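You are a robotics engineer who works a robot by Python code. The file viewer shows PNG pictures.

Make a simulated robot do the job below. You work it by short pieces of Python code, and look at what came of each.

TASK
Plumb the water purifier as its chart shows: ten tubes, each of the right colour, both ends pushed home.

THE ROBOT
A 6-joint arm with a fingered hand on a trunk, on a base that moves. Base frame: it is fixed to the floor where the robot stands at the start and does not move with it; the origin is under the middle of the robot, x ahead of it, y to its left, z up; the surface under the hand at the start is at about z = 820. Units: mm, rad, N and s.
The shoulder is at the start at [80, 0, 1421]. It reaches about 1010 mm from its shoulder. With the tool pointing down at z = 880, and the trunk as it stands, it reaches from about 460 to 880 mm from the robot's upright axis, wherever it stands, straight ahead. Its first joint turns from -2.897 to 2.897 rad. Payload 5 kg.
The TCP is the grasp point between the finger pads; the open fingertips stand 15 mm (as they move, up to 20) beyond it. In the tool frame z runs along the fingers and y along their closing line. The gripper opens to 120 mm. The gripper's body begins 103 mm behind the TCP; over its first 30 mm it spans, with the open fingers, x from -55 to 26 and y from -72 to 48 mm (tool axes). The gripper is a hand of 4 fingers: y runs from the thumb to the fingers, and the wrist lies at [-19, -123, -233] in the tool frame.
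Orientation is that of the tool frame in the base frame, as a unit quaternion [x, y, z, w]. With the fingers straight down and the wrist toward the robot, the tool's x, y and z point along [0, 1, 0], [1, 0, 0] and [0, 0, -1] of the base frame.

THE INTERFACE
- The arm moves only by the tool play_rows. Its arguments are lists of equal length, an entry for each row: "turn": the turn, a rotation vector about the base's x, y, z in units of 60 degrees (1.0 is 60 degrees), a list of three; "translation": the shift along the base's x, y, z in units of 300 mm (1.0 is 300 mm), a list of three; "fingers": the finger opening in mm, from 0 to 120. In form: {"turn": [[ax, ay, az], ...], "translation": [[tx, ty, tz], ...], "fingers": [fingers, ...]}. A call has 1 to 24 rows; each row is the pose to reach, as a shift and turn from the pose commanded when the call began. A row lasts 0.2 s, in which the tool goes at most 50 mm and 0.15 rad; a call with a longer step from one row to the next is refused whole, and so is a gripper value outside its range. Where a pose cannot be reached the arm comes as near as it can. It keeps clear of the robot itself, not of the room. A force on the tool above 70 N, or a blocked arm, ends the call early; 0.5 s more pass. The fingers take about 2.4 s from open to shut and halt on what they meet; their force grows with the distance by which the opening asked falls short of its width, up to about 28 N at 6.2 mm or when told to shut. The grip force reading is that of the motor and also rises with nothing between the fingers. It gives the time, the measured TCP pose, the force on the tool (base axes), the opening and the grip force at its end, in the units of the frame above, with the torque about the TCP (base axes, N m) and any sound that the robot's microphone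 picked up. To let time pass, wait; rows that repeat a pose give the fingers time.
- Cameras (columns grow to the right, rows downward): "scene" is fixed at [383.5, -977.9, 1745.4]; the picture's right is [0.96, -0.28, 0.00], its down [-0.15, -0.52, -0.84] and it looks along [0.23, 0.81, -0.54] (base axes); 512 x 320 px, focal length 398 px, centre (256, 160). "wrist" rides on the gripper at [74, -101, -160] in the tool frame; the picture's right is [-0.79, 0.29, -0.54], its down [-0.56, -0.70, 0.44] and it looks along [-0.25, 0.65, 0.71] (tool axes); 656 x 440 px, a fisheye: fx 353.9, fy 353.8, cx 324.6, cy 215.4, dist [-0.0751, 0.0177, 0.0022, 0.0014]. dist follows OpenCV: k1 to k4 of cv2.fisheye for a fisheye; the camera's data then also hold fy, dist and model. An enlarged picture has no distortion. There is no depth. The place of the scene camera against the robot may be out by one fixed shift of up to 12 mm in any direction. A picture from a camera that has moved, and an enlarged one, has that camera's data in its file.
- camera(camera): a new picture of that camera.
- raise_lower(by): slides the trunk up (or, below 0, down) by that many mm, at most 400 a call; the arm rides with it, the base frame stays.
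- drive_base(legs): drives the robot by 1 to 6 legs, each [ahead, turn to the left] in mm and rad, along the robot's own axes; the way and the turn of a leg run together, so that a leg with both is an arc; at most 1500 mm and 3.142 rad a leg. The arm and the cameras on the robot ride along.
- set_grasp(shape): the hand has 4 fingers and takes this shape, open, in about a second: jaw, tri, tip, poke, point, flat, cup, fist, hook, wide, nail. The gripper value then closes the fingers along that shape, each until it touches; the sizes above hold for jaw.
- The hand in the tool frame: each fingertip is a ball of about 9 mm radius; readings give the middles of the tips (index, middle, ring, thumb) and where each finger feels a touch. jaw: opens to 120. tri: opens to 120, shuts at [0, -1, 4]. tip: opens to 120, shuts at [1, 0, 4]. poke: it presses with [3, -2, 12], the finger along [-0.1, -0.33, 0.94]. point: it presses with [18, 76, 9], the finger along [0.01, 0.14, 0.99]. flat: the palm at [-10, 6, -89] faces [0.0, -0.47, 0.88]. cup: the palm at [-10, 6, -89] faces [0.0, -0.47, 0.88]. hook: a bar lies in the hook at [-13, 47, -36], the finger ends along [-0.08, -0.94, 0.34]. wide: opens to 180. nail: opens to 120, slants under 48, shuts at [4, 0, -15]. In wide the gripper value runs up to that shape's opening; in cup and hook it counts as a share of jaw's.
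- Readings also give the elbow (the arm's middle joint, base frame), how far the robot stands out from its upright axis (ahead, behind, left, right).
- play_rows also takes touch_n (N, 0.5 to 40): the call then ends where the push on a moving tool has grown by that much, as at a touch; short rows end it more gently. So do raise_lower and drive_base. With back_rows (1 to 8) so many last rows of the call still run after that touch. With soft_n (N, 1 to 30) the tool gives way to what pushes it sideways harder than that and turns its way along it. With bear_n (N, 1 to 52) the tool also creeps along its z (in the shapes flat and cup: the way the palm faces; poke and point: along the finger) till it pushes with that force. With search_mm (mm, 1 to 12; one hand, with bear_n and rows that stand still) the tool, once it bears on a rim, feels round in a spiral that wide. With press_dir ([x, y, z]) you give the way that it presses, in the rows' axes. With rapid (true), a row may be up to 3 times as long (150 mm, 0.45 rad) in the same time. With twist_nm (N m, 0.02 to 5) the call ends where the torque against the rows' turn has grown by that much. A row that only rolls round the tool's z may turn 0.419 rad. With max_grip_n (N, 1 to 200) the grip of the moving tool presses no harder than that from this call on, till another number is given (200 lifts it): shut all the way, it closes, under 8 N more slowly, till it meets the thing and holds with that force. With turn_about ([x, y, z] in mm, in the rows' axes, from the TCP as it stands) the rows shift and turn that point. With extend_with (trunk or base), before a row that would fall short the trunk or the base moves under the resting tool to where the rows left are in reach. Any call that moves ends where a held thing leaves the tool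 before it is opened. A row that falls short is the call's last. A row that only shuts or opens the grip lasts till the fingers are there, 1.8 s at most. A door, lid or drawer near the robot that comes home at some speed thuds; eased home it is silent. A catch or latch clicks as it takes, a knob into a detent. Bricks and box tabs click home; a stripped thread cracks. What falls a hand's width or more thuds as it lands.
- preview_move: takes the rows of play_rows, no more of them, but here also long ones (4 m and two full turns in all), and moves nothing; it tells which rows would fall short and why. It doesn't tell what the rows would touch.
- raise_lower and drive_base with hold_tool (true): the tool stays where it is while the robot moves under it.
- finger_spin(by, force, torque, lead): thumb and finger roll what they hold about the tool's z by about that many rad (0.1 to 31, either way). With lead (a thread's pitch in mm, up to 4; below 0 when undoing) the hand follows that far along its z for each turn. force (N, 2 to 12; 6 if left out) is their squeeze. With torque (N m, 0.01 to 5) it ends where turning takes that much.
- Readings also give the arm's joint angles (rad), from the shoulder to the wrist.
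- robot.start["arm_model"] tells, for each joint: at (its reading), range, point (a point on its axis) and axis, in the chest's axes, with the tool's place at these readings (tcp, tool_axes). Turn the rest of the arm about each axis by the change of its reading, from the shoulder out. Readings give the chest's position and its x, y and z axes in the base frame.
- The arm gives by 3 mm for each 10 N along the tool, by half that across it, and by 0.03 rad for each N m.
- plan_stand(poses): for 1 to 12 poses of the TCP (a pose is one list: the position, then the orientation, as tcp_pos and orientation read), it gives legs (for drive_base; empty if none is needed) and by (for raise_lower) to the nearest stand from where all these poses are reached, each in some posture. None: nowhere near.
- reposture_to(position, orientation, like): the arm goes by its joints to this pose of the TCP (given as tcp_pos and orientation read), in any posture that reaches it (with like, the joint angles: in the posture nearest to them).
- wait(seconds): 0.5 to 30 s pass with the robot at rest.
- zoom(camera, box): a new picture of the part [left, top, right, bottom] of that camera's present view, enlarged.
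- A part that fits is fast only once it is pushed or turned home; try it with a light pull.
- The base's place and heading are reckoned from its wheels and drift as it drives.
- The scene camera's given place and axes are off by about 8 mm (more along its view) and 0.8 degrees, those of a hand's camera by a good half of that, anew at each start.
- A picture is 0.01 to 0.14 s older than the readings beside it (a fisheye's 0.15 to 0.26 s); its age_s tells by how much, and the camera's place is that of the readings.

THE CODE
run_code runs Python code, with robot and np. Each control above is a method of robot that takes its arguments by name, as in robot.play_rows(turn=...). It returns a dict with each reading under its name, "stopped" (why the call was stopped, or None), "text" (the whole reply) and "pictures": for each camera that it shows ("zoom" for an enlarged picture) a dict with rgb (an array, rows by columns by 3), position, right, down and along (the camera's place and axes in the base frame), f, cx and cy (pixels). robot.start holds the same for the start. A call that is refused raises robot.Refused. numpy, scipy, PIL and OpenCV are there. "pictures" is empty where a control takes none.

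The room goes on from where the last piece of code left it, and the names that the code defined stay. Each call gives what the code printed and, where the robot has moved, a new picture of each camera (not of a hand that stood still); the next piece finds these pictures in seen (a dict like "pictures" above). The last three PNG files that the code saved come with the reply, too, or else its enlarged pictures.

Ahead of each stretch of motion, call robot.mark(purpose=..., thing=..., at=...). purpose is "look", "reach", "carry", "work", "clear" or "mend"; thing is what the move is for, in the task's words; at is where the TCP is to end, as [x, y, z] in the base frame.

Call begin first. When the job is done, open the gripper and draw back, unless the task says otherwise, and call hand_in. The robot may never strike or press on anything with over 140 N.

Request:
begin()

```text
The code runs in /workdir/runs/start0.
time: 0.0
tcp_pos: [522.3, -124.6, 977.5]
orientation: [0.707, 0.707, 0.0, 0.0]
wrist_force: [0.0, 0.1, 0.1]
ft_torque: [-0.01, 0.0, 0.02]
finger_gap: 119.6
grasp_force: 0.1
shape: jaw
fingertips: [[8.6, 68.4, 3.9], [-13.8, 69.4, 5.3], [-35.6, 68.9, 0.0], [0.5, -69.3, 2.2]]
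joint angles: [0.422, 0.072, 0.0, 2.213, 0.251, -1.679, -0.318]
elbow: [142.8, -27.4, 1017.7]
trunk travel left (down, up): [-700.0, 140.0]
robot x, y, heading: [0.0, -2.3, -0.003]
stands out: [614.0, 296.0, 338.0, 338.0]
chest position: [0.1, -0.2, 1420.4]
chest axes: [[1.0, 0.0, -0.0001], [0.0, 1.0, 0.0], [0.0001, 0.0, 1.0]]
at 0 s; pictures: scene, wrist
```

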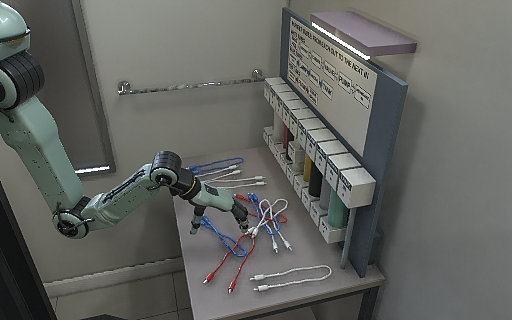

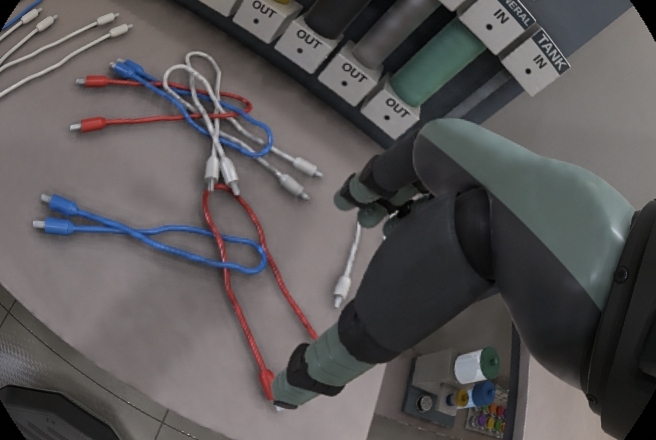

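```python
import numpy as np
from PIL import Image
print(robot.start.keys())
print(robot.start['arm_model'])
for k,v in robot.start['pictures'].items():
    print(k,{a:b for a,b in v.items() if a!='rgb'})
r=robot.zoom(camera='scene',box=[270,10,400,130])
r=robot.zoom(camera='scene',box=[250,70,400,260])
r=robot.zoom(camera='scene',box=[170,145,350,305])
print({a:b for a,b in r['pictures']['zoom'].items() if a!='rgb'}, r['pictures']['zoom']['rgb'].shape)
```

```text
dict_keys(['stopped', 'text', 'time', 'tcp_pos', 'orientation', 'wrist_force', 'ft_torque', 'finger_gap', 'grasp_force', 'shape', 'fingertips', 'joint angles', 'elbow', 'trunk travel left (down, up)', 'robot x, y, heading', 'stands out', 'chest position', 'chest axes', 'pictures', 'arm_model'])
{'at': [0.42289, 0.07121, 0.0, 2.21238, 0.25063, -1.67813, -0.31765], 'range': [[-2.86234, 2.86234], [-1.15192, 2.16421], [0.0, 0.0], [0.03491, 2.56563], [-2.86234, 2.86234], [-2.00713, 2.00713], [-3.00197, 3.00197]], 'point': [[79.9, 0.1, 105.1], [79.9, 0.1, 0.1], [87.9, -3.5, -121.8], [141.6, -27.7, -403.2], [239.7, -71.9, -361.4], [399.1, -143.6, -210.2], [441.2, -143.6, -266.1]], 'axis': [[0.0001, 0.0, -1.0], [-0.4104, -0.9119, 0.0], [0.0, 0.0, 0.0], [-0.4104, -0.9119, 0.0], [0.6898, -0.3104, 0.6541], [-0.2496, -0.95, -0.1876], [0.6018, -0.0004, -0.7987]], 'slides': [False, False, False, False, False, False, False], 'tcp': [522.0, -124.3, -443.2], 'tool_axes': [[0.0002, 1.0, -0.0003], [1.0, -0.0002, -0.0001], [-0.0001, -0.0003, -1.0]]}
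scene {'position': array([ 383.5, -977.9, 1745.4]), 'right': array([ 0.9607, -0.2775,  0.    ]), 'down': array([-0.149 , -0.5159, -0.8436]), 'along': array([ 0.2341,  0.8105, -0.537 ]), 'f': 398.5, 'cx': 256.0, 'cy': 160.0, 'age_s': 0.108}
wrist {'position': array([ 423.4,  -49.7, 1138.1]), 'right': array([ 0.2888, -0.789 ,  0.5422]), 'down': array([-0.7003, -0.5602, -0.4423]), 'along': array([ 0.6529, -0.252 , -0.7144]), 'f': 353.9, 'cx': 324.6, 'cy': 215.4, 'fy': 353.8, 'dist': array([-0.0751,  0.0177,  0.0022,  0.0014]), 'model': 'fisheye', 'age_s': 0.184}
{'position': array([ 383.5, -977.9, 1745.4]), 'right': array([ 0.9607, -0.2775,  0.    ]), 'down': array([-0.149 , -0.5159, -0.8436]), 'along': array([ 0.2341,  0.8105, -0.537 ]), 'f': 797.1, 'cx': 248.0, 'cy': 30.0, 'age_s': 0.108} (320, 512, 3)
at 0 s; pictures: 002_zoom.png, 003_zoom.png, 004_zoom.png
```

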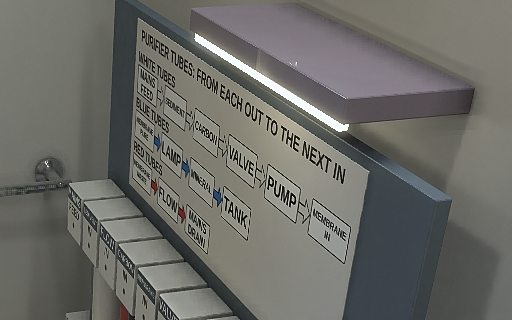

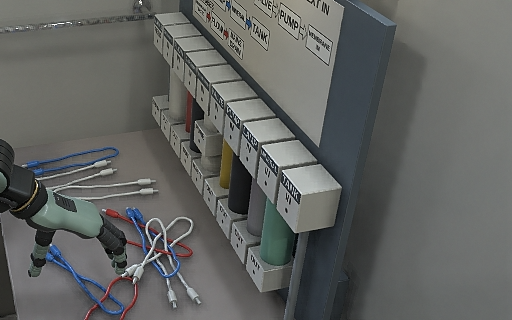

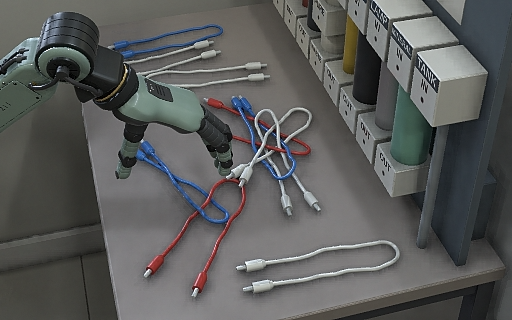

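```python
r=robot.zoom(camera='scene',box=[280,35,355,110])
r=robot.zoom(camera='scene',box=[255,75,325,150])
r=robot.zoom(camera='scene',box=[280,125,365,245])
```

```text
at 0 s; pictures: 005_zoom.png, 006_zoom.png, 007_zoom.png
```

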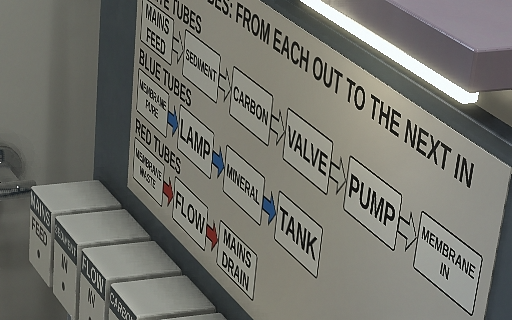

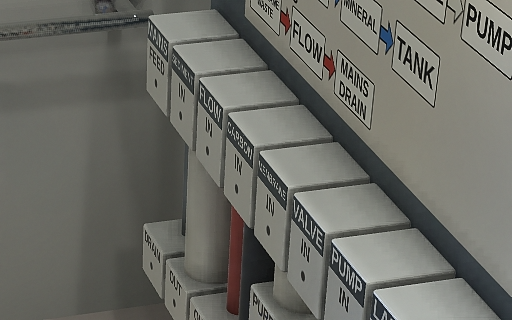

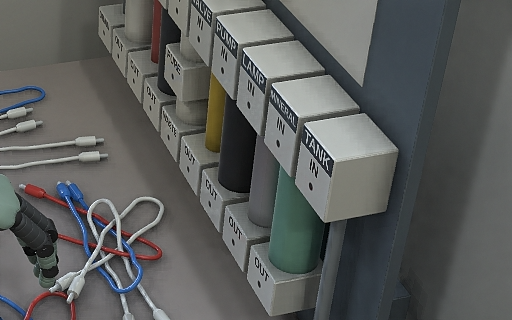

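```python
r=robot.zoom(camera='wrist',box=[200,0,600,150])
r=robot.zoom(camera='wrist',box=[30,30,340,240])
r=robot.zoom(camera='wrist',box=[0,0,160,110])
print({a:b for a,b in r['pictures']['zoom'].items() if a!='rgb'}, r['pictures']['zoom']['rgb'].shape)
```

```text
{'position': array([ 423.4,  -49.7, 1138.1]), 'right': array([ 0.2888, -0.789 ,  0.5422]), 'down': array([-0.7003, -0.5602, -0.4423]), 'along': array([ 0.6529, -0.252 , -0.7144]), 'f': 363.9, 'cx': 780.2, 'cy': 780.2, 'age_s': 0.184} (656, 656, 3)
at 0 s; pictures: 008_zoom.png, 009_zoom.png, 010_zoom.png
```

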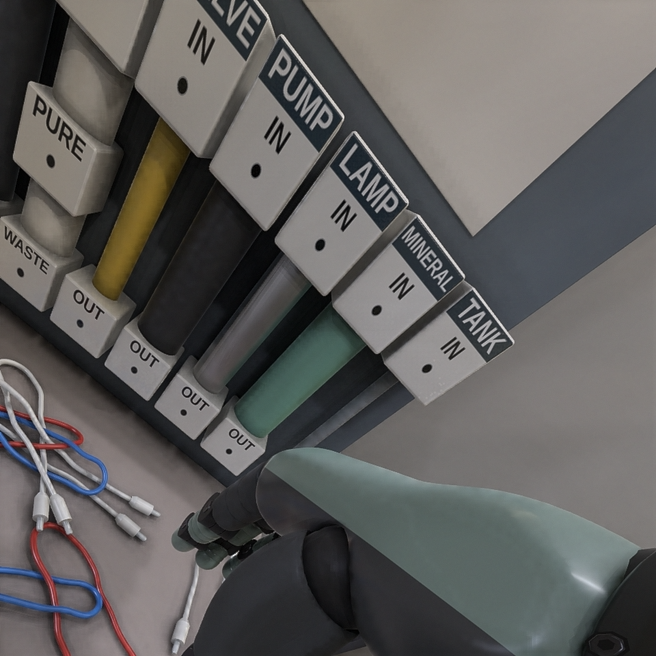

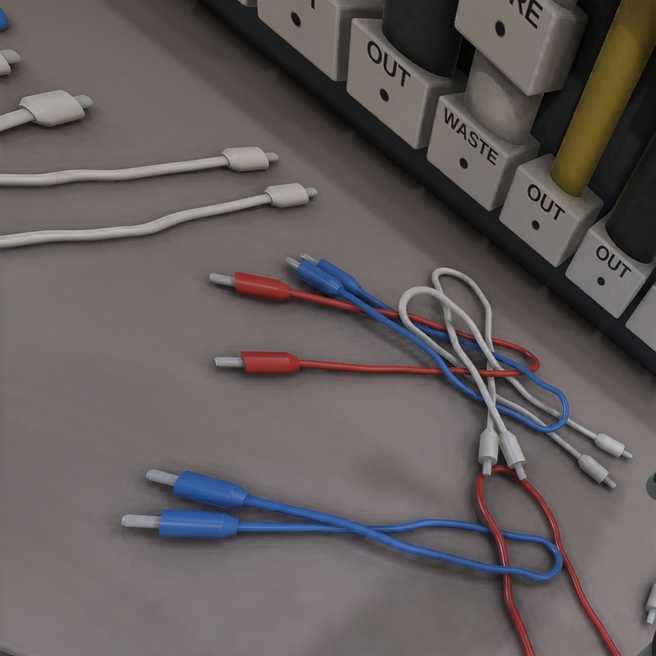

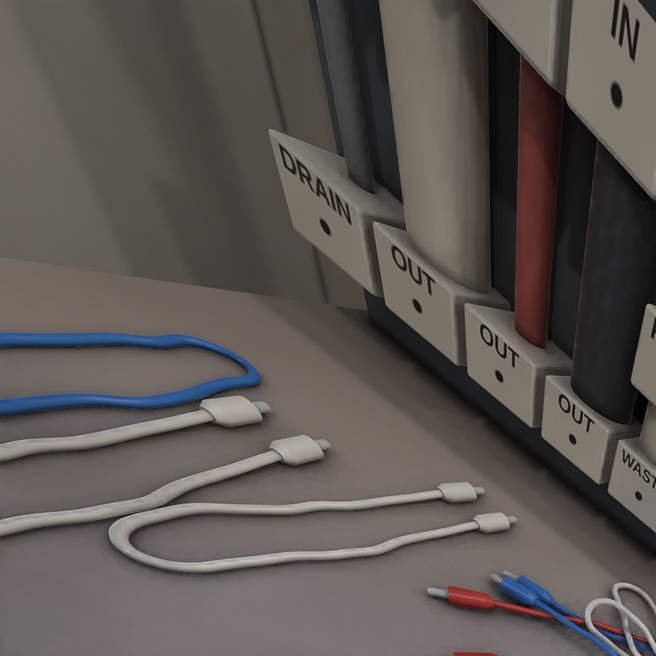

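```python
import time, cv2, os, pickle
from scipy.spatial.transform import Rotation as Rot
from scipy.optimize import least_squares
print(os.getcwd(), os.listdir('.'))
def camR(c): return np.array([c['right'],c['down'],c['along']],float).T
def ray(c,u,v):
    if c.get('model')=='fisheye':
        K=np.array([[c['f'],0,c['cx']],[0,c['fy'],c['cy']],[0,0,1.]])
        p=cv2.fisheye.undistortPoints(np.array([[[u,v]]],float),K,np.array(c['dist'],float))[0,0]
        d=np.array([p[0],p[1],1.])
    else:
        d=np.array([(u-c['cx'])/c['f'],(v-c['cy'])/c['f'],1.])
    d=camR(c)@d
    return np.array(c['position'],float),d/np.linalg.norm(d)
def proj(c,P):
    P=np.atleast_2d(np.array(P,float))
    q=(P-np.array(c['position']))@camR(c)
    if c.get('model')=='fisheye':
        r=np.hypot(q[:,0],q[:,1]); th=np.arctan2(r,q[:,2]); k=c['dist']
        td=th*(1+k[0]*th**2+k[1]*th**4+k[2]*th**6+k[3]*th**8)
        return np.c_[c['cx']+c['f']*td*q[:,0]/r, c['cy']+c['fy']*td*q[:,1]/r]
    return np.c_[c['cx']+c['f']*q[:,0]/q[:,2], c['cy']+c['f']*q[:,1]/q[:,2]]
def onplane(c,u,v,ax,val):
    o,d=ray(c,u,v); return o+d*(val-o[ax])/d[ax]
def tri(rays):
    A=np.zeros((3,3));b=np.zeros(3)
    for o,d in rays:
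        M=np.eye(3)-np.outer(d,d);A+=M;b+=M@o
    p=np.linalg.solve(A,b)
    return p,[np.linalg.norm(np.cross(p-o,d)) for o,d in rays]
def Z(cam,box):
    return robot.zoom(camera=cam,box=[int(b) for b in box])['pictures']['zoom']
np.set_printoptions(precision=1,suppress=True,linewidth=160)
w1=Z('wrist',[200,0,600,150]); w2=Z('wrist',[30,30,340,240]); w3=Z('wrist',[0,0,160,110])
s1=Z('scene',[255,75,325,150]); s2=Z('scene',[280,125,365,245]); s3=Z('scene',[170,145,350,305])
for c in (w1,w2,w3): print({a:np.round(b,3) for a,b in c.items() if a!='rgb'})
for nm,a,b in [('tank',(427,368),(311,186)),('mineral',(376,310),(278,143)),('lamp',(320,244),(249,111)),('pump',(256,170),(221,76)),('minout',(229,451),(259,283)),('lampout',(184,412),(232,241)),('pumpout',(134,369),(208,201)),('valveout',(80,323),(187,168)),('waste',(20,272),(167,137)),('pure',(51,161),(171,79))]:
    print(nm,tri([ray(w1,*a),ray(s2,*b)]))
```

```text
/workdir/runs/start0 ['now.json', '.link', '.new', '.mark', '.shown', 'printed.txt', 'pics']
{'position': array([ 423.4,  -49.7, 1138.1]), 'right': array([ 0.3, -0.8,  0.5]), 'down': array([-0.7, -0.6, -0.4]), 'along': array([ 0.7, -0.3, -0.7]), 'f': np.float64(362.6), 'cx': np.float64(161.7), 'cy': np.float64(555.8), 'age_s': np.float64(0.184)}
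{'position': array([ 423.4,  -49.7, 1138.1]), 'right': array([ 0.3, -0.8,  0.5]), 'down': array([-0.7, -0.6, -0.4]), 'along': array([ 0.7, -0.3, -0.7]), 'f': np.float64(438.2), 'cx': np.float64(634.3), 'cy': np.float64(505.7), 'age_s': np.float64(0.184)}
{'position': array([ 423.4,  -49.7, 1138.1]), 'right': array([ 0.3, -0.8,  0.5]), 'down': array([-0.7, -0.6, -0.4]), 'along': array([ 0.7, -0.3, -0.7]), 'f': np.float64(363.9), 'cx': np.float64(780.2), 'cy': np.float64(780.2), 'age_s': np.float64(0.184)}
tank (array([ 838.3, -234.2, 1105.4]), [np.float64(3.362756234769047), np.float64(3.362756234768765)])
mineral (array([ 837.3, -159.2, 1105.9]), [np.float64(2.5953849163391998), np.float64(2.595384916338982)])
lamp (array([ 835.9,  -87.1, 1104.3]), [np.float64(5.651804491131534), np.float64(5.651804491131402)])
pump (array([ 832.7,  -13.7, 1105.6]), [np.float64(4.680166091722492), np.float64(4.680166091722398)])
minout (array([ 836.1, -159.8,  912.9]), [np.float64(4.519843005268235), np.float64(4.519843005268105)])
lampout (array([833.7, -85.8, 915.2]), [np.float64(4.187629285781194), np.float64(4.1876292857811634)])
pumpout (array([832.1, -11. , 917.9]), [np.float64(2.6749323263108185), np.float64(2.6749323263108935)])
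valveout (array([831.6,  61.4, 918. ]), [np.float64(2.769051117892252), np.float64(2.769051117892191)])
waste (array([830.1, 134.1, 918.9]), [np.float64(2.57456439243158), np.float64(2.5745643924316)])
pure (array([ 829.9,  132. , 1013.6]), [np.float64(3.0083433039200154), np.float64(3.0083433039200647)])
at 0 s; pictures: 014_zoom.png, 015_zoom.png, 016_zoom.png
```

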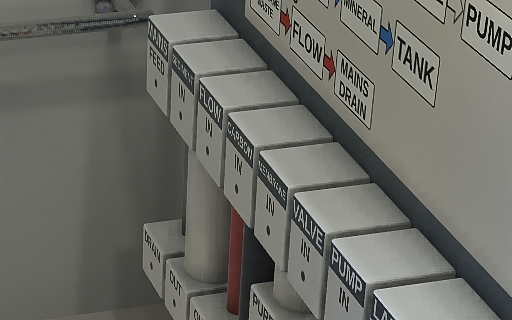

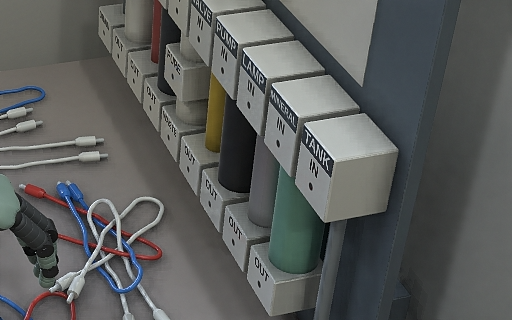

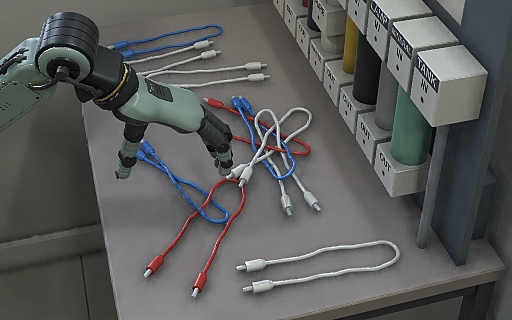

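```python
from PIL import ImageDraw
def warp(c,P):
    sh=P.shape[:2]; uv=proj(c,P.reshape(-1,3)).reshape(sh+(2,)).astype(np.float32)
    q=((P-np.array(c['position']))@np.array(c['along']))
    H,W=c['rgb'].shape[:2]
    ok=(uv[...,0]>=0)&(uv[...,0]<=W-1)&(uv[...,1]>=0)&(uv[...,1]<=H-1)&(q>0)
    im=cv2.remap(np.ascontiguousarray(c['rgb']),uv[...,0],uv[...,1],cv2.INTER_CUBIC)
    return im,ok
def topmap(cs,x0,x1,y0,y1,z,s,name,grid=50):
    # image up = +x, image left = +y
    xs=np.arange(x1,x0,-1/s); ys=np.arange(y1,y0,-1/s)
    P=np.stack([np.repeat(xs[:,None],len(ys),1),np.repeat(ys[None],len(xs),0),np.full((len(xs),len(ys)),float(z))],-1)
    out=np.zeros(P.shape[:2]+(3,),np.uint8)
    for c in cs:
        im,ok=warp(c,P); out[ok]=im[ok]
    I=Image.fromarray(out); d=ImageDraw.Draw(I,'RGBA')
    if grid:
        for x in range(int(np.ceil(x0/grid)*grid),int(x1)+1,grid):
            d.line([(0,(x1-x)*s),(I.width,(x1-x)*s)],fill=(255,255,0,60)); d.text((2,(x1-x)*s),str(x),fill=(255,255,0,255))
        for y in range(int(np.ceil(y0/grid)*grid),int(y1)+1,grid):
            d.line([((y1-y)*s,0),((y1-y)*s,I.height)],fill=(255,255,0,60)); d.text(((y1-y)*s+2,2),str(y),fill=(255,255,0,255))
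    if name: I.save(name)
    return out
def scene_tiles():
    cs=[]
    for l in (165,235,305):
        for t in (140,180,220,260):
            cs.append(Z('scene',[l,t,l+86,t+54]))
    return cs
st0=scene_tiles()
w0=robot.start['pictures']['wrist']
topmap([robot.start['pictures']['scene']]+st0,380,900,-450,650,827,1.2,'map_s.png')
topmap([w0,w1,w3,w2],380,900,-450,650,827,1.2,'map_w.png')
```

```text
at 0 s; pictures: map_s.png, map_w.png
```

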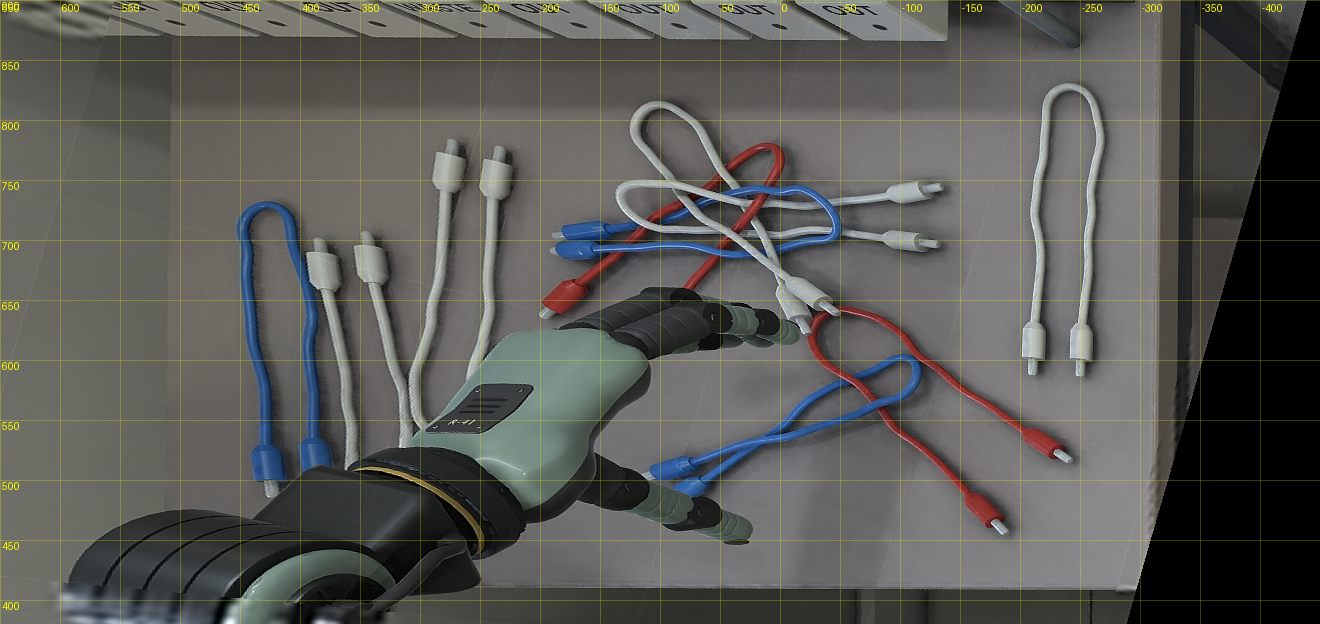

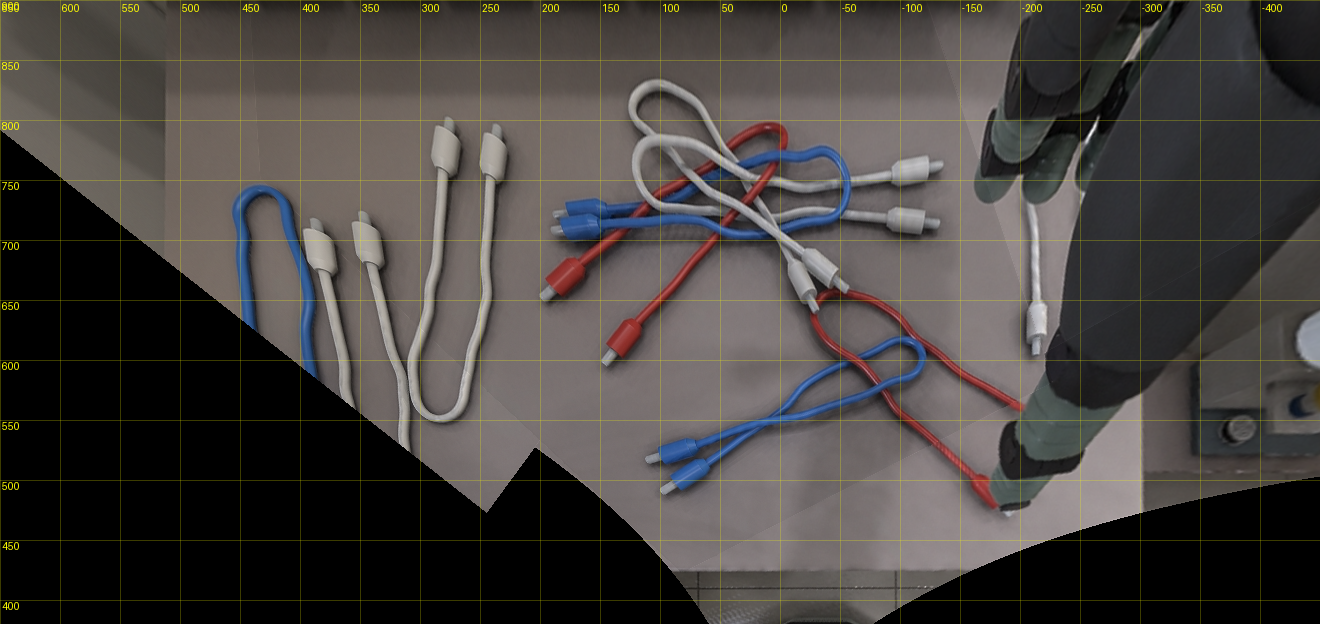

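```python
AM=robot.start['arm_model']
Q0=np.array(AM['at']); QR=np.array(AM['range']); PT=np.array(AM['point']); AX=np.array(AM['axis'])
TCP0=np.array(AM['tcp']); RT0=np.array(AM['tool_axes']).T
U,_,Vt=np.linalg.svd(RT0); RT0=U@Vt
JI=[0,1,3,4,5,6]
AXn=AX.copy()
for i in JI: AXn[i]/=np.linalg.norm(AX[i])
def rodr(a,t):
    K=np.array([[0,-a[2],a[1]],[a[2],0,-a[0]],[-a[1],a[0],0]]); return np.eye(3)+np.sin(t)*K+(1-np.cos(t))*K@K
def fk(q,full=False):
    R=np.eye(3); t=np.zeros(3); ps=[];axs=[]
    for i in JI:
        p=R@PT[i]+t; a=R@AXn[i]; ps.append(p); axs.append(a)
        Ri=rodr(a,q[i]-Q0[i]); R=Ri@R; t=Ri@(t-p)+p
    if full: return R@TCP0+t,R@RT0,np.array(ps),np.array(axs)
    return R@TCP0+t,R@RT0
def rv(R): return cv2.Rodrigues(np.ascontiguousarray(R))[0].ravel()
def ik(p,R,q,chest,it=40,clip=True):
    q=np.array(q,float); p=np.array(p)-np.array(chest)
    for k in range(it):
        pp,RR,ps,axs=fk(q,True)
        e=np.r_[(p-pp)/300,rv(R@RR.T)]
        if np.linalg.norm(e)<2e-4: return q,True
        J=np.r_[np.cross(axs,pp-ps).T/300,axs.T]
        dq=J.T@np.linalg.solve(J@J.T+1e-4*np.eye(6),e)
        m=np.abs(dq).max()
        if m>0.5: dq*=0.5/m
        q[JI]+=dq
        if clip: q=np.clip(q,QR[:,0],QR[:,1])
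    return q,False
def ik_all(p,R,chest):
    sols=[]
    w=np.array(p)+R@np.array([-19,-123,-233.])-np.array(chest)
    q1=-np.arctan2(w[1],w[0]-80)
    for q5 in (-2,0,2):
      for q6 in (-1,1):
        for q7 in (-2,0,2):
            q,ok=ik(p,R,[q1,0.5,0,1.5,q5,q6,q7],chest)
            if ok and not any(np.abs(q-s).max()<0.05 for s in sols): sols.append(q)
    return sols
def handR(heading,tilt,sgn,roll=0.):
    # heading of stem (deg), tilt (deg); sgn=+1: stem toward tool +x, -1: toward tool -x
    h=np.radians(heading);a=np.radians(tilt)
    p=np.array([np.cos(h),np.sin(h),0]);up=np.array([0,0,1.])
    z=np.sin(a)*p-np.cos(a)*up; x=sgn*(np.cos(a)*p+np.sin(a)*up)
    R=np.c_[x,np.cross(z,x),z]
    return rodr(p,np.radians(roll))@R
np.set_printoptions(precision=2,suppress=True,linewidth=170)
plugs={'WR1':(630,-212,180),'WR2':(630,-250,180),'RF1':(495,-170,-130),'RF2':(545,-220,-120),'BF1':(525,85,105),'BF2':(505,80,120),
'WA1':(665,-17,-155),'WA2':(676,-33,-130),'WB1':(758,-108,-80),'WB2':(716,-105,-95),'BP1':(724,162,98),'BP2':(712,167,97),'RP1':(671,176,135),'RP2':(617,131,140),
'WL1':(772,240,-3),'WL2':(778,279,-5),'WL3':(696,344,12),'WL4':(692,384,12),'BL1':(530,388,180),'BL2':(525,428,183)}
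for n,(x,y,h) in plugs.items():
    for sg,tl in ((-1,45),(-1,30),(1,30)):
        R=handR(h,tl,sg); P=np.array([x,y,832.])
        out=[]
        for cz in (1560,1420):
            s=ik_all(P,R,[0,0,cz]); out.append([np.round(q[JI],1).tolist() for q in s])
        print(n,sg,tl,'wrist',np.round(P+R@[-19,-123,-233]),out)
c=Z('wrist',[150,40,290,180]); Image.fromarray(c['rgb']).resize((1100,1100),Image.LANCZOS).save('a.png')
c=Z('scene',[235,185,295,245]); Image.fromarray(c['rgb']).resize((1280,800),Image.LANCZOS).save('b.png')
```

```text
WR1 -1 45 wrist [ 781.  -89. 1010.] [[], []]
WR1 -1 30 wrist [ 730.  -89. 1043.] [[], []]
WR1 1 30 wrist [ 763. -335. 1024.] [[], []]
WR2 -1 45 wrist [ 781. -127. 1010.] [[], []]
WR2 -1 30 wrist [ 730. -127. 1043.] [[], []]
WR2 1 30 wrist [ 763. -373. 1024.] [[], []]
RF1 -1 45 wrist [ 498.   25. 1010.] [[[-0.1, 0.2, 1.0, -1.0, -1.3, 0.8], [-0.1, 0.2, 1.0, 2.1, 1.3, -2.3]], [[-0.1, 0.1, 1.6, -1.0, -1.6, 0.4], [-0.1, 0.1, 1.6, 2.2, 1.6, -2.7]]]
RF1 -1 30 wrist [ 465.  -14. 1043.] [[[0.0, 0.1, 1.3, -0.8, -1.2, 0.7], [0.0, 0.1, 1.3, 2.3, 1.2, -2.4]], [[0.0, 0.0, 1.8, -0.8, -1.5, 0.4], [0.0, 0.0, 1.8, 2.4, 1.5, -2.7]]]
RF1 1 30 wrist [ 675. -147. 1024.] [[], []]
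RF2 -1 45 wrist [ 514.  -27. 1010.] [[[0.1, 0.2, 0.9, -1.1, -1.1, 0.7], [0.1, 0.2, 0.9, 2.1, 1.1, -2.5]], [[0.1, 0.1, 1.5, -0.9, -1.3, 0.3], [0.1, 0.1, 1.5, 2.2, 1.3, -2.9]]]
RF2 -1 30 wrist [ 489.  -72. 1043.] [[[0.2, 0.1, 1.2, -0.8, -0.9, 0.5], [0.2, 0.1, 1.2, 2.3, 1.0, -2.6]], [[0.2, 0.1, 1.7, -0.7, -1.3, 0.2], [0.2, 0.1, 1.7, 2.5, 1.3, -2.9]]]
RF2 1 30 wrist [ 718. -166. 1024.] [[], []]
BF1 -1 45 wrist [ 683.  -29. 1010.] [[], []]
BF1 -1 30 wrist [ 670.   20. 1043.] [[], []]
BF1 1 30 wrist [ 441.  -75. 1024.] [[[0.2, 0.0, 1.3, 0.8, -1.0, -0.7], [0.2, 0.0, 1.3, -2.3, 1.0, 2.5]], [[0.2, -0.0, 1.7, 0.7, -1.3, -0.3], [0.2, -0.0, 1.7, -2.4, 1.3, 2.8]]]
BF2 -1 45 wrist [ 687.   10. 1010.] [[], []]
BF2 -1 30 wrist [ 662.   55. 1043.] [[], []]
BF2 1 30 wrist [ 465.  -97. 1024.] [[[0.2, 0.1, 1.2, 0.9, -1.2, -0.9], [0.2, 0.1, 1.2, -2.3, 1.2, 2.3]], [[0.2, 0.0, 1.7, 0.8, -1.5, -0.6], [0.2, 0.0, 1.7, -2.4, 1.5, 2.6]]]
WA1 -1 45 wrist [ 750.  158. 1010.] [[], []]
WA1 -1 30 wrist [ 704.  137. 1043.] [[], [[-0.2, 0.8, 0.5, -0.7, -1.7, 1.2], [-0.2, 0.8, 0.5, 2.4, 1.7, -1.9]]]
WA1 1 30 wrist [ 837.  -72. 1024.] [[], []]
WA2 -1 45 wrist [ 679.  162. 1010.] [[], [[-0.3, 0.8, 0.5, -1.0, -1.5, 0.9], [-0.3, 0.8, 0.5, 2.2, 1.5, -2.3]]]
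WA2 -1 30 wrist [ 646.  123. 1043.] [[], [[-0.2, 0.5, 1.0, -0.8, -1.5, 0.8], [-0.2, 0.5, 1.0, 2.3, 1.5, -2.4]]]
WA2 1 30 wrist [ 856.  -10. 1024.] [[], []]
WB1 -1 45 wrist [ 611.   20. 1010.] [[], [[-0.0, 0.4, 1.1, -0.7, -0.8, -0.1]]]
WB1 -1 30 wrist [ 619.  -31. 1043.] [[[0.1, 0.6, 0.4, -0.8, -0.4, 0.3], [0.1, 0.6, 0.4, 2.3, 0.4, -2.9]], [[0.1, 0.4, 1.2, -0.3, -0.9, -0.3], [0.1, 0.4, 1.2, 2.8, 0.9, 2.8]]]
WB1 1 30 wrist [ 856.   44. 1024.] [[], []]
WB2 -1 45 wrist [ 607.   56. 1010.] [[], [[-0.1, 0.4, 1.2, -0.9, -1.1, 0.2], [-0.1, 0.4, 1.2, 2.3, 1.1, -3.0]]]
WB2 -1 30 wrist [ 602.    5. 1043.] [[[-0.0, 0.5, 0.6, -0.9, -0.6, 0.5], [-0.0, 0.5, 0.6, 2.3, 0.6, -2.6]], [[-0.0, 0.4, 1.3, -0.6, -1.0, 0.0]]]
WB2 1 30 wrist [ 850.   17. 1024.] [[], []]
BP1 -1 45 wrist [ 867.   29. 1010.] [[], []]
BP1 -1 30 wrist [ 860.   80. 1043.] [[], []]
BP1 1 30 wrist [ 621.   13. 1024.] [[], [[-0.0, 0.4, 1.1, 0.6, -1.0, -0.1]]]
BP2 -1 45 wrist [ 853.   32. 1010.] [[], []]
BP2 -1 30 wrist [ 846.   83. 1043.] [[], []]
BP2 1 30 wrist [ 606.   20. 1024.] [[], [[-0.0, 0.4, 1.2, 0.6, -1.0, -0.1]]]
RP1 -1 45 wrist [ 865.  156. 1010.] [[], []]
RP1 -1 30 wrist [ 829.  192. 1043.] [[], []]
RP1 1 30 wrist [ 678.   -5. 1024.] [[], [[0.0, 0.6, 0.8, 0.8, -1.3, -0.8], [0.0, 0.6, 0.8, -2.3, 1.3, 2.4]]]
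RP2 -1 45 wrist [ 812.  128. 1010.] [[], []]
RP2 -1 30 wrist [ 773.  161. 1043.] [[], []]
RP2 1 30 wrist [ 640.  -49. 1024.] [[], [[0.1, 0.5, 1.0, 0.8, -1.5, -0.8], [0.1, 0.5, 1.0, -2.3, 1.5, 2.3]]]
WL1 -1 45 wrist [ 614.  125. 1010.] [[], [[-0.2, 0.5, 1.1, 0.7, -0.7, -1.9], [-0.2, 0.5, 1.1, -2.5, 0.7, 1.2]]]
WL1 -1 30 wrist [ 666.  122. 1043.] [[], [[-0.2, 0.6, 0.9, 0.6, -0.9, -1.7], [-0.2, 0.6, 0.9, -2.5, 0.9, 1.4]]]
WL1 1 30 wrist [ 646.  370. 1024.] [[], []]
WL2 -1 45 wrist [ 617.  170. 1010.] [[], [[-0.3, 0.5, 1.0, 0.6, -0.6, -1.8], [-0.3, 0.5, 1.0, -2.5, 0.6, 1.4]]]
WL2 -1 30 wrist [ 668.  165. 1043.] [[], [[-0.3, 0.7, 0.8, 0.6, -0.9, -1.6], [-0.3, 0.7, 0.8, -2.5, 0.9, 1.5]]]
WL2 1 30 wrist [ 656.  413. 1024.] [[], []]
WL3 -1 45 wrist [ 574.  192. 1010.] [[], [[-0.4, 0.4, 1.2, 0.7, -0.8, -2.0], [-0.4, 0.4, 1.2, -2.4, 0.8, 1.2]]]
WL3 -1 30 wrist [ 624.  203. 1043.] [[], [[-0.4, 0.5, 1.0, 0.7, -1.0, -1.8], [-0.4, 0.5, 1.0, -2.5, 1.0, 1.3]]]
WL3 1 30 wrist [ 540.  437. 1024.] [[], [[-0.8, 0.8, 0.4, -0.8, -1.3, 2.6], [-0.8, 0.8, 0.4, 2.3, 1.3, -0.6]]]
WL4 -1 45 wrist [ 570.  232. 1010.] [[], [[-0.4, 0.4, 1.1, 0.7, -0.8, -1.9], [-0.4, 0.4, 1.1, -2.4, 0.8, 1.2]]]
WL4 -1 30 wrist [ 620.  243. 1043.] [[], [[-0.4, 0.6, 0.9, 0.6, -1.0, -1.8], [-0.4, 0.6, 0.9, -2.5, 1.0, 1.4]]]
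WL4 1 30 wrist [ 536.  477. 1024.] [[], []]
BL1 -1 45 wrist [ 681.  511. 1010.] [[], []]
BL1 -1 30 wrist [ 630.  511. 1043.] [[], []]
BL1 1 30 wrist [ 663.  265. 1024.] [[], []]
BL2 -1 45 wrist [ 670.  559. 1010.] [[], []]
BL2 -1 30 wrist [ 618.  556. 1043.] [[], []]
BL2 1 30 wrist [ 664.  312. 1024.] [[], []]
at 0 s; pictures: a.png, b.png
```

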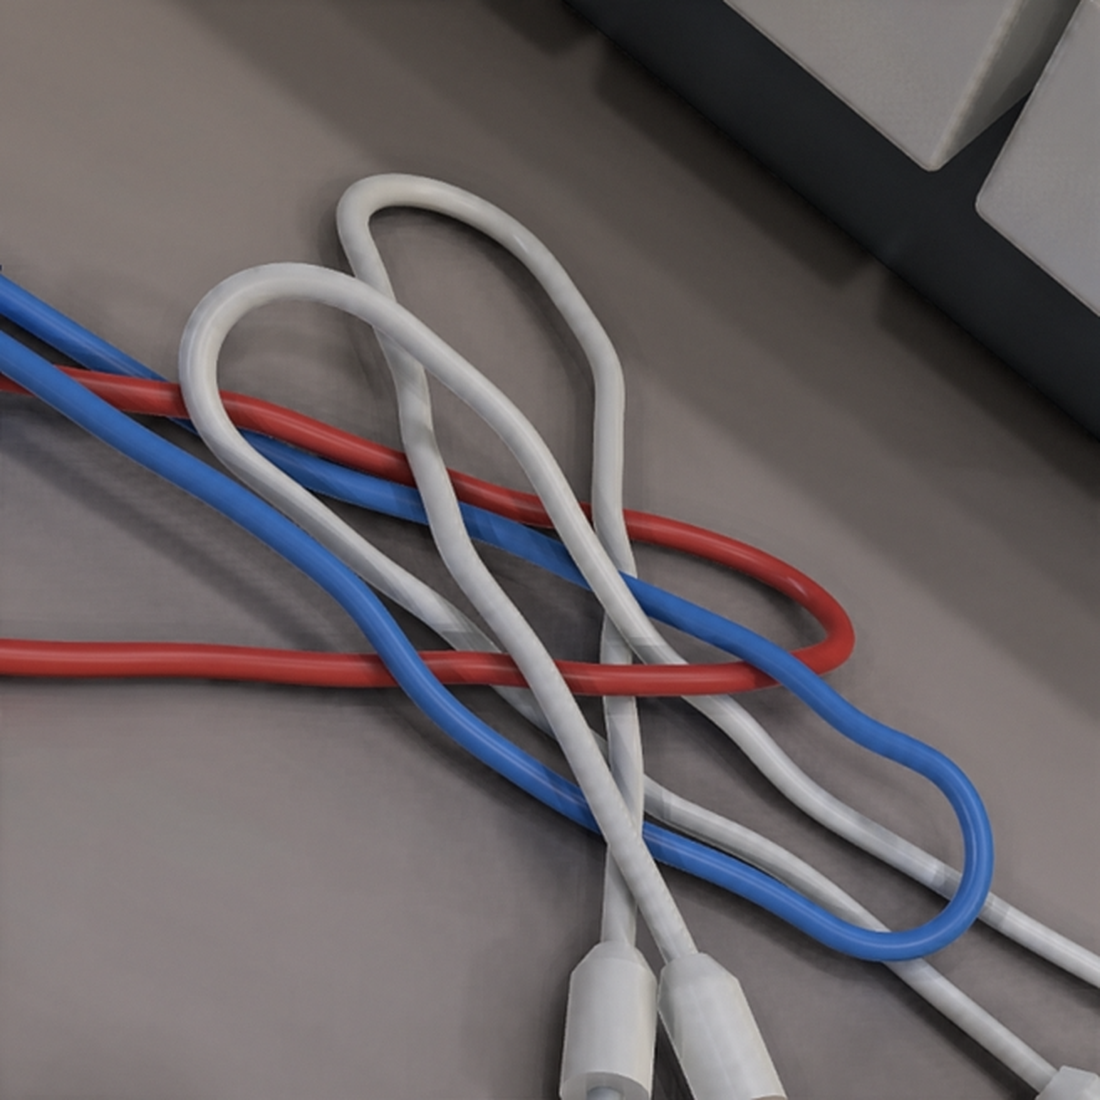

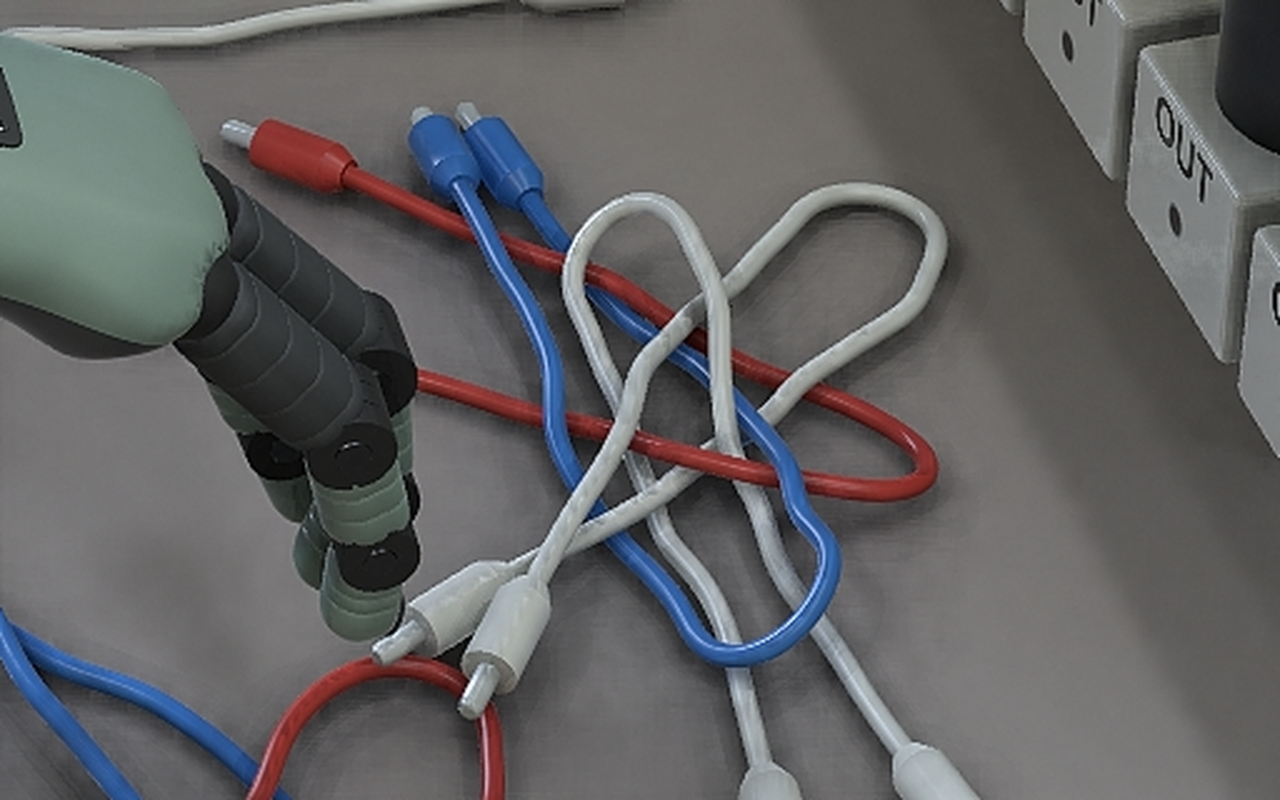

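```python
robot.mark(purpose='reach',thing='tube end',at=[522,-125,977])
r=robot.set_grasp(shape='tip'); print(r['text'])
c=Z('scene',[150,150,270,250]); Image.fromarray(c['rgb']).resize((1280,800),Image.LANCZOS).save('b.png')
```

```text
time: 0.9
tcp_pos: [522.2, -124.7, 977.7]
orientation: [0.707, 0.707, 0.0, 0.0]
wrist_force: [0.3, 0.3, -0.6]
ft_torque: [0.02, -0.01, 0.03]
finger_gap: 115.9
grasp_force: 0.0
shape: tip
fingertips: [[-0.1, 63.6, 5.2], [-11.8, -4.1, -50.4], [-32.9, -9.4, -63.2], [-0.5, -69.5, 2.3]]
joint angles: [0.422, 0.072, 0.0, 2.213, 0.25, -1.677, -0.318]
elbow: [142.8, -27.4, 1017.7]
trunk travel left (down, up): [-700.0, 140.0]
robot x, y, heading: [0.0, -2.3, -0.003]
stands out: [598.0, 296.0, 338.0, 338.0]
chest position: [0.0, -0.2, 1420.4]
chest axes: [[1.0, 0.0, 0.0], [0.0, 1.0, 0.0], [0.0, 0.0, 1.0]]
at 1 s; pictures: scene, wrist, b.png
```

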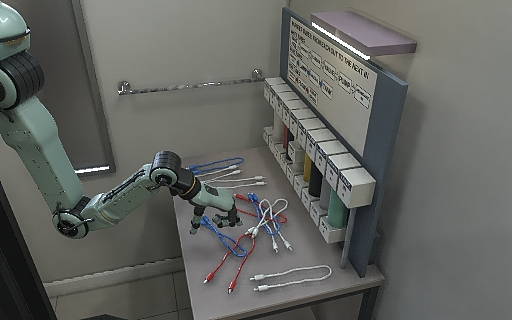

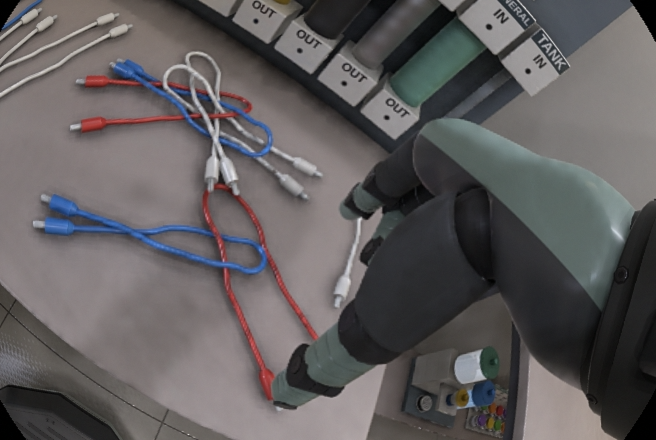

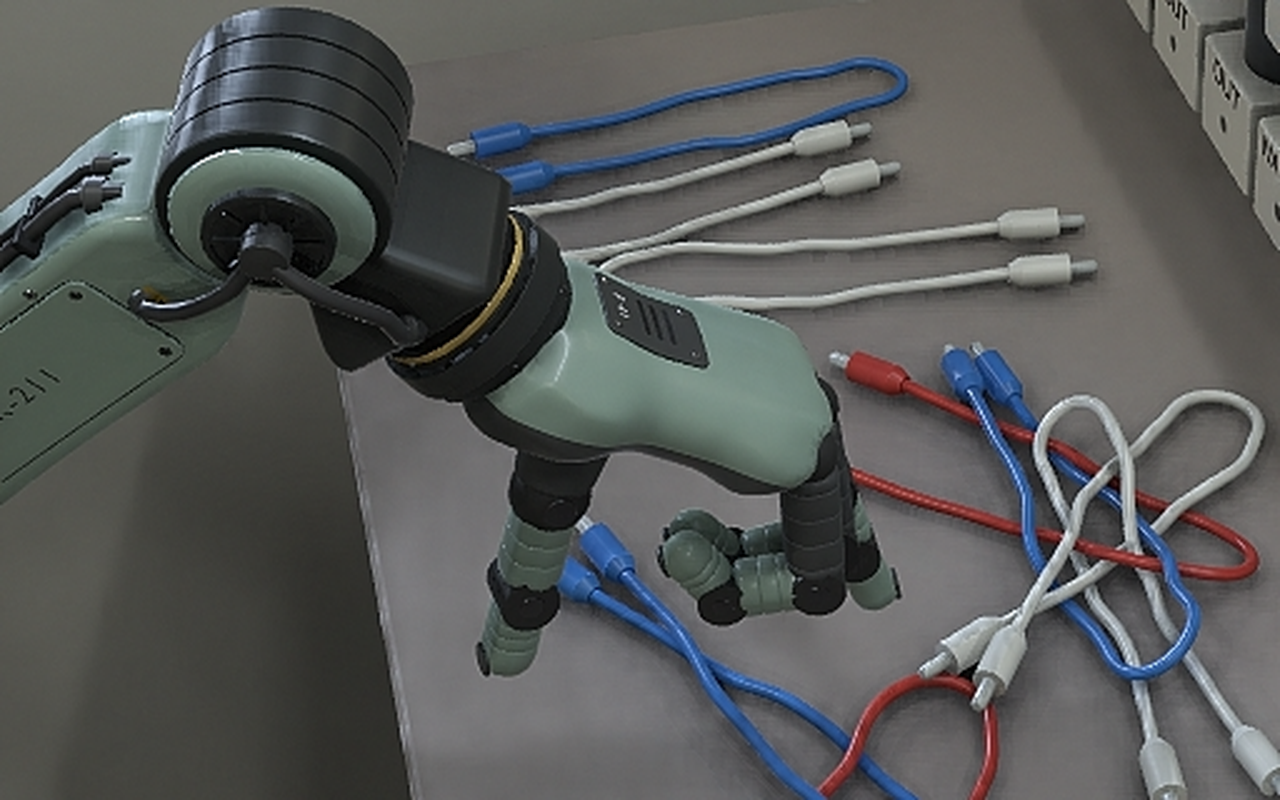

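```python
def pose(r): return np.array(r['tcp_pos'],float),Rot.from_quat(r['orientation']).as_matrix()
P,R=pose(r)
tips=np.array(r['fingertips'])@R.T+P
print(proj(c,tips)*2.5)
off=np.array([697,560])-proj(c,tips)[2]*2.5; print(off)
for nm,uv,tx in [('ringPIP',(820,595),-42),('ringDIP',(720,603),-36),('ringMCP',(815,470),-48),('thumbIP',(525,600),0),('thumbMCP',(555,490),0),('thumbtip',(512,650),0),('idxtip',(873,588),0),('idxDIP',(862,555),3),('j6end',(262,250),-80)]:
    u,v=(np.array(uv)-off)/2.5
    p=onplane(c,u,v,1,P[1]+tx); print(nm,R.T@(p-P))
print(robot.start['tcp_pos'],r['tcp_pos'],r['orientation'])
print({k:(np.array(v).tolist()) for k,v in seen['wrist'].items() if k!='rgb'})
cw=Z('wrist',[240,130,480,430]); 
uv=proj(cw,tips); I=Image.fromarray(cw['rgb']); d=ImageDraw.Draw(I)
for u,v in uv: d.ellipse([u-3,v-3,u+3,v+3],outline='red')
I.save('a.png'); print(open('now.json').read()[:600])
```

```text
[[890.88 582.24]
 [705.68 518.14]
 [700.85 531.04]
 [524.01 647.08]]
[-3.85 28.96]
ringPIP [-42.    30.39 -45.74]
ringDIP [-36.    -3.03 -45.25]
ringMCP [ -48.     29.17 -105.  ]
thumbIP [ -0.   -64.98 -31.34]
thumbMCP [ -0.   -51.04 -77.05]
thumbtip [ -0.   -71.28  -9.91]
idxtip [-0.   58.66 -6.94]
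idxDIP [  3.    55.67 -20.63]
j6end [ -80.   -135.18 -246.67]
[522.3, -124.6, 977.5] [522.2, -124.7, 977.7] [0.707, 0.707, 0.0, 0.0]
{'position': [423.3, -49.7, 1138.2], 'right': [0.2882, -0.789, 0.5425], 'down': [-0.7004, -0.56, -0.4425], 'along': [0.653, -0.2525, -0.7141], 'f': 353.9, 'cx': 324.6, 'cy': 215.4, 'fy': 353.8, 'dist': [-0.0751, 0.0177, 0.0022, 0.0014], 'model': 'fisheye', 'age_s': 0.181}
{"scene": "pics/033_scene", "wrist": "pics/033_wrist"}
at 1 s; pictures: a.png
```

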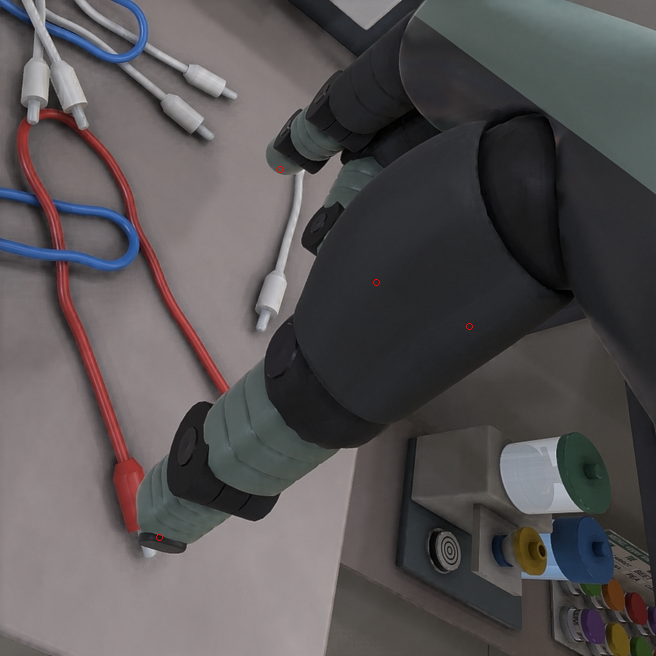

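```python
HS=np.array([[3,35,-15,11],[6,45,-45,12],[10,35,-95,15],[0,-38,-22,12],[0,-45,-65,16],[0,-35,-100,25],[-14,45,-28,11],[-13,10,-22,11],[-42,35,-33,11],[-36,2,-33,11],[-45,30,-95,15],
 [-15,10,-110,40],[-15,-35,-130,42],[-19,-70,-165,45],[-19,-95,-195,45],[-19,-123,-233,62],[74,-101,-160,25]],float)
BOXES=[([420,-310,780],[960,520,820]),([832,-270,1075],[905,465,1160]),([832,-195,885],[905,465,950]),([832,98,985],[905,170,1045]),([842,-200,885],[905,465,1100]),([895,-300,820],[940,490,1480])]
def sd_env(C,boxes=None):
    out=[]
    for lo,hi in (boxes or BOXES):
        lo=np.array(lo);hi=np.array(hi); q=np.maximum(lo-C,C-hi)
        out.append(np.linalg.norm(np.maximum(q,0),axis=-1)+np.minimum(q.max(-1),0))
    return np.min(out,0)
def clear_hand(P,R):
    d=sd_env(HS[:,:3]@R.T+P)-HS[:,3]; return d
def clear_arm(q,chest):
    _,_,ps,_=fk(q,True); ps=ps+chest
    e,w=ps[2],ps[4]; t=np.linspace(0,1,8)[:,None]
    return (sd_env(e+(w-e)*t)-55).min()
def ik_one(P,R,chest):
    s=[q for q in ik_fast(P,R,chest)]
    return s
WT=np.array([-19,-123,-233.])
def ik_fast(P,R,chest):
    w=np.array(P)+R@WT-np.array(chest); D=np.linalg.norm(w-[80,0,0])
    if D>752: return []
    q1=-np.arctan2(w[1],w[0]-80); sols=[]
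    for q5,q6 in ((0.5,-1),(-0.5,-1),(1.8,-1),(-1.8,-1)):
        for q7 in (0,-2,2):
            q,ok=ik(P,R,[q1,0.4,0,1.3,q5,q6,q7],chest,it=25)
            if ok: return [q]
    return []
def margin(q): return np.minimum(q-QR[:,0],QR[:,1]-q)[JI].min()
PY={i:426-73.4*i for i in range(10)}
for row,z in (('t',1105),('b',916)):
  for i in (0,2,4,6,9):
    for sg,tl in ((-1,47),(1,28)):
        R=handR(0,tl,sg); P=np.array([815,PY[i],z])
        o=[]
        for cz in (1500,1420,1340,1260,1180,1100):
            s=ik_fast(P,R,[0,0,cz]); o.append('%d:%s'%(cz,'-' if not s else '%.2f/%d'%(margin(s[0]),clear_arm(s[0],[0,0,cz]))))
        print(row,i,sg,'hand',int(clear_hand(P,R).min()),clear_hand(P,R).argmin(),o)
```

```text
t 0 -1 hand 1 8 ['1500:0.99/155', '1420:0.96/155', '1340:0.81/155', '1260:0.69/155', '1180:0.59/155', '1100:0.53/155']
t 0 1 hand 10 0 ['1500:-', '1420:-', '1340:-', '1260:-', '1180:-', '1100:-']
t 2 -1 hand 1 8 ['1500:0.93/155', '1420:0.77/155', '1340:0.62/155', '1260:0.49/155', '1180:0.39/143', '1100:0.32/126']
t 2 1 hand 10 0 ['1500:-', '1420:0.31/146', '1340:0.20/146', '1260:0.12/146', '1180:0.09/146', '1100:-']
t 4 -1 hand 1 8 ['1500:0.77/155', '1420:0.62/155', '1340:0.48/155', '1260:0.37/155', '1180:0.27/131', '1100:0.21/114']
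t 4 1 hand 10 0 ['1500:0.36/146', '1420:0.23/146', '1340:0.13/146', '1260:0.05/146', '1180:-', '1100:-']
t 6 -1 hand 1 8 ['1500:0.63/155', '1420:0.51/155', '1340:0.39/155', '1260:0.29/155', '1180:0.22/140', '1100:0.16/124']
t 6 1 hand 10 0 ['1500:0.42/146', '1420:0.28/146', '1340:0.17/146', '1260:0.08/146', '1180:0.01/146', '1100:-']
t 9 -1 hand 1 8 ['1500:0.54/172', '1420:0.43/172', '1340:0.34/172', '1260:0.26/172', '1180:0.21/172', '1100:0.19/172']
t 9 1 hand 10 0 ['1500:0.62/146', '1420:0.47/146', '1340:0.33/146', '1260:0.23/146', '1180:0.14/146', '1100:0.09/146']
b 0 -1 hand 11 9 ['1500:-', '1420:0.63/119', '1340:0.92/119', '1260:1.03/119', '1180:0.86/82', '1100:0.73/36']
b 0 1 hand 10 0 ['1500:-', '1420:-', '1340:-', '1260:-', '1180:-', '1100:-']
b 2 -1 hand 11 9 ['1500:0.69/119', '1420:1.03/119', '1340:0.99/119', '1260:0.82/103', '1180:0.67/45', '1100:0.54/-4']
b 2 1 hand 1 16 ['1500:-', '1420:-', '1340:-', '1260:0.37/88', '1180:0.23/88', '1100:0.14/88']
b 4 -1 hand 9 8 ['1500:0.74/119', '1420:0.98/119', '1340:0.82/119', '1260:0.67/94', '1180:0.53/34', '1100:0.41/-17']
b 4 1 hand 1 16 ['1500:-', '1420:0.59/88', '1340:0.41/88', '1260:0.27/88', '1180:0.16/88', '1100:0.07/53']
b 6 -1 hand 11 9 ['1500:0.51/119', '1420:0.76/119', '1340:0.68/119', '1260:0.55/101', '1180:0.43/42', '1100:0.33/-7']
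b 6 1 hand 1 16 ['1500:0.65/88', '1420:0.63/88', '1340:0.47/88', '1260:0.33/88', '1180:0.21/60', '1100:0.11/20']
b 9 -1 hand 11 8 ['1500:-', '1420:-', '1340:0.53/139', '1260:0.46/139', '1180:0.37/108', '1100:0.29/62']
b 9 1 hand 1 16 ['1500:0.65/88', '1420:0.86/88', '1340:0.68/88', '1260:0.52/88', '1180:0.38/60', '1100:0.26/20']
at 1 s; pictures: none, as the robot has not moved
```

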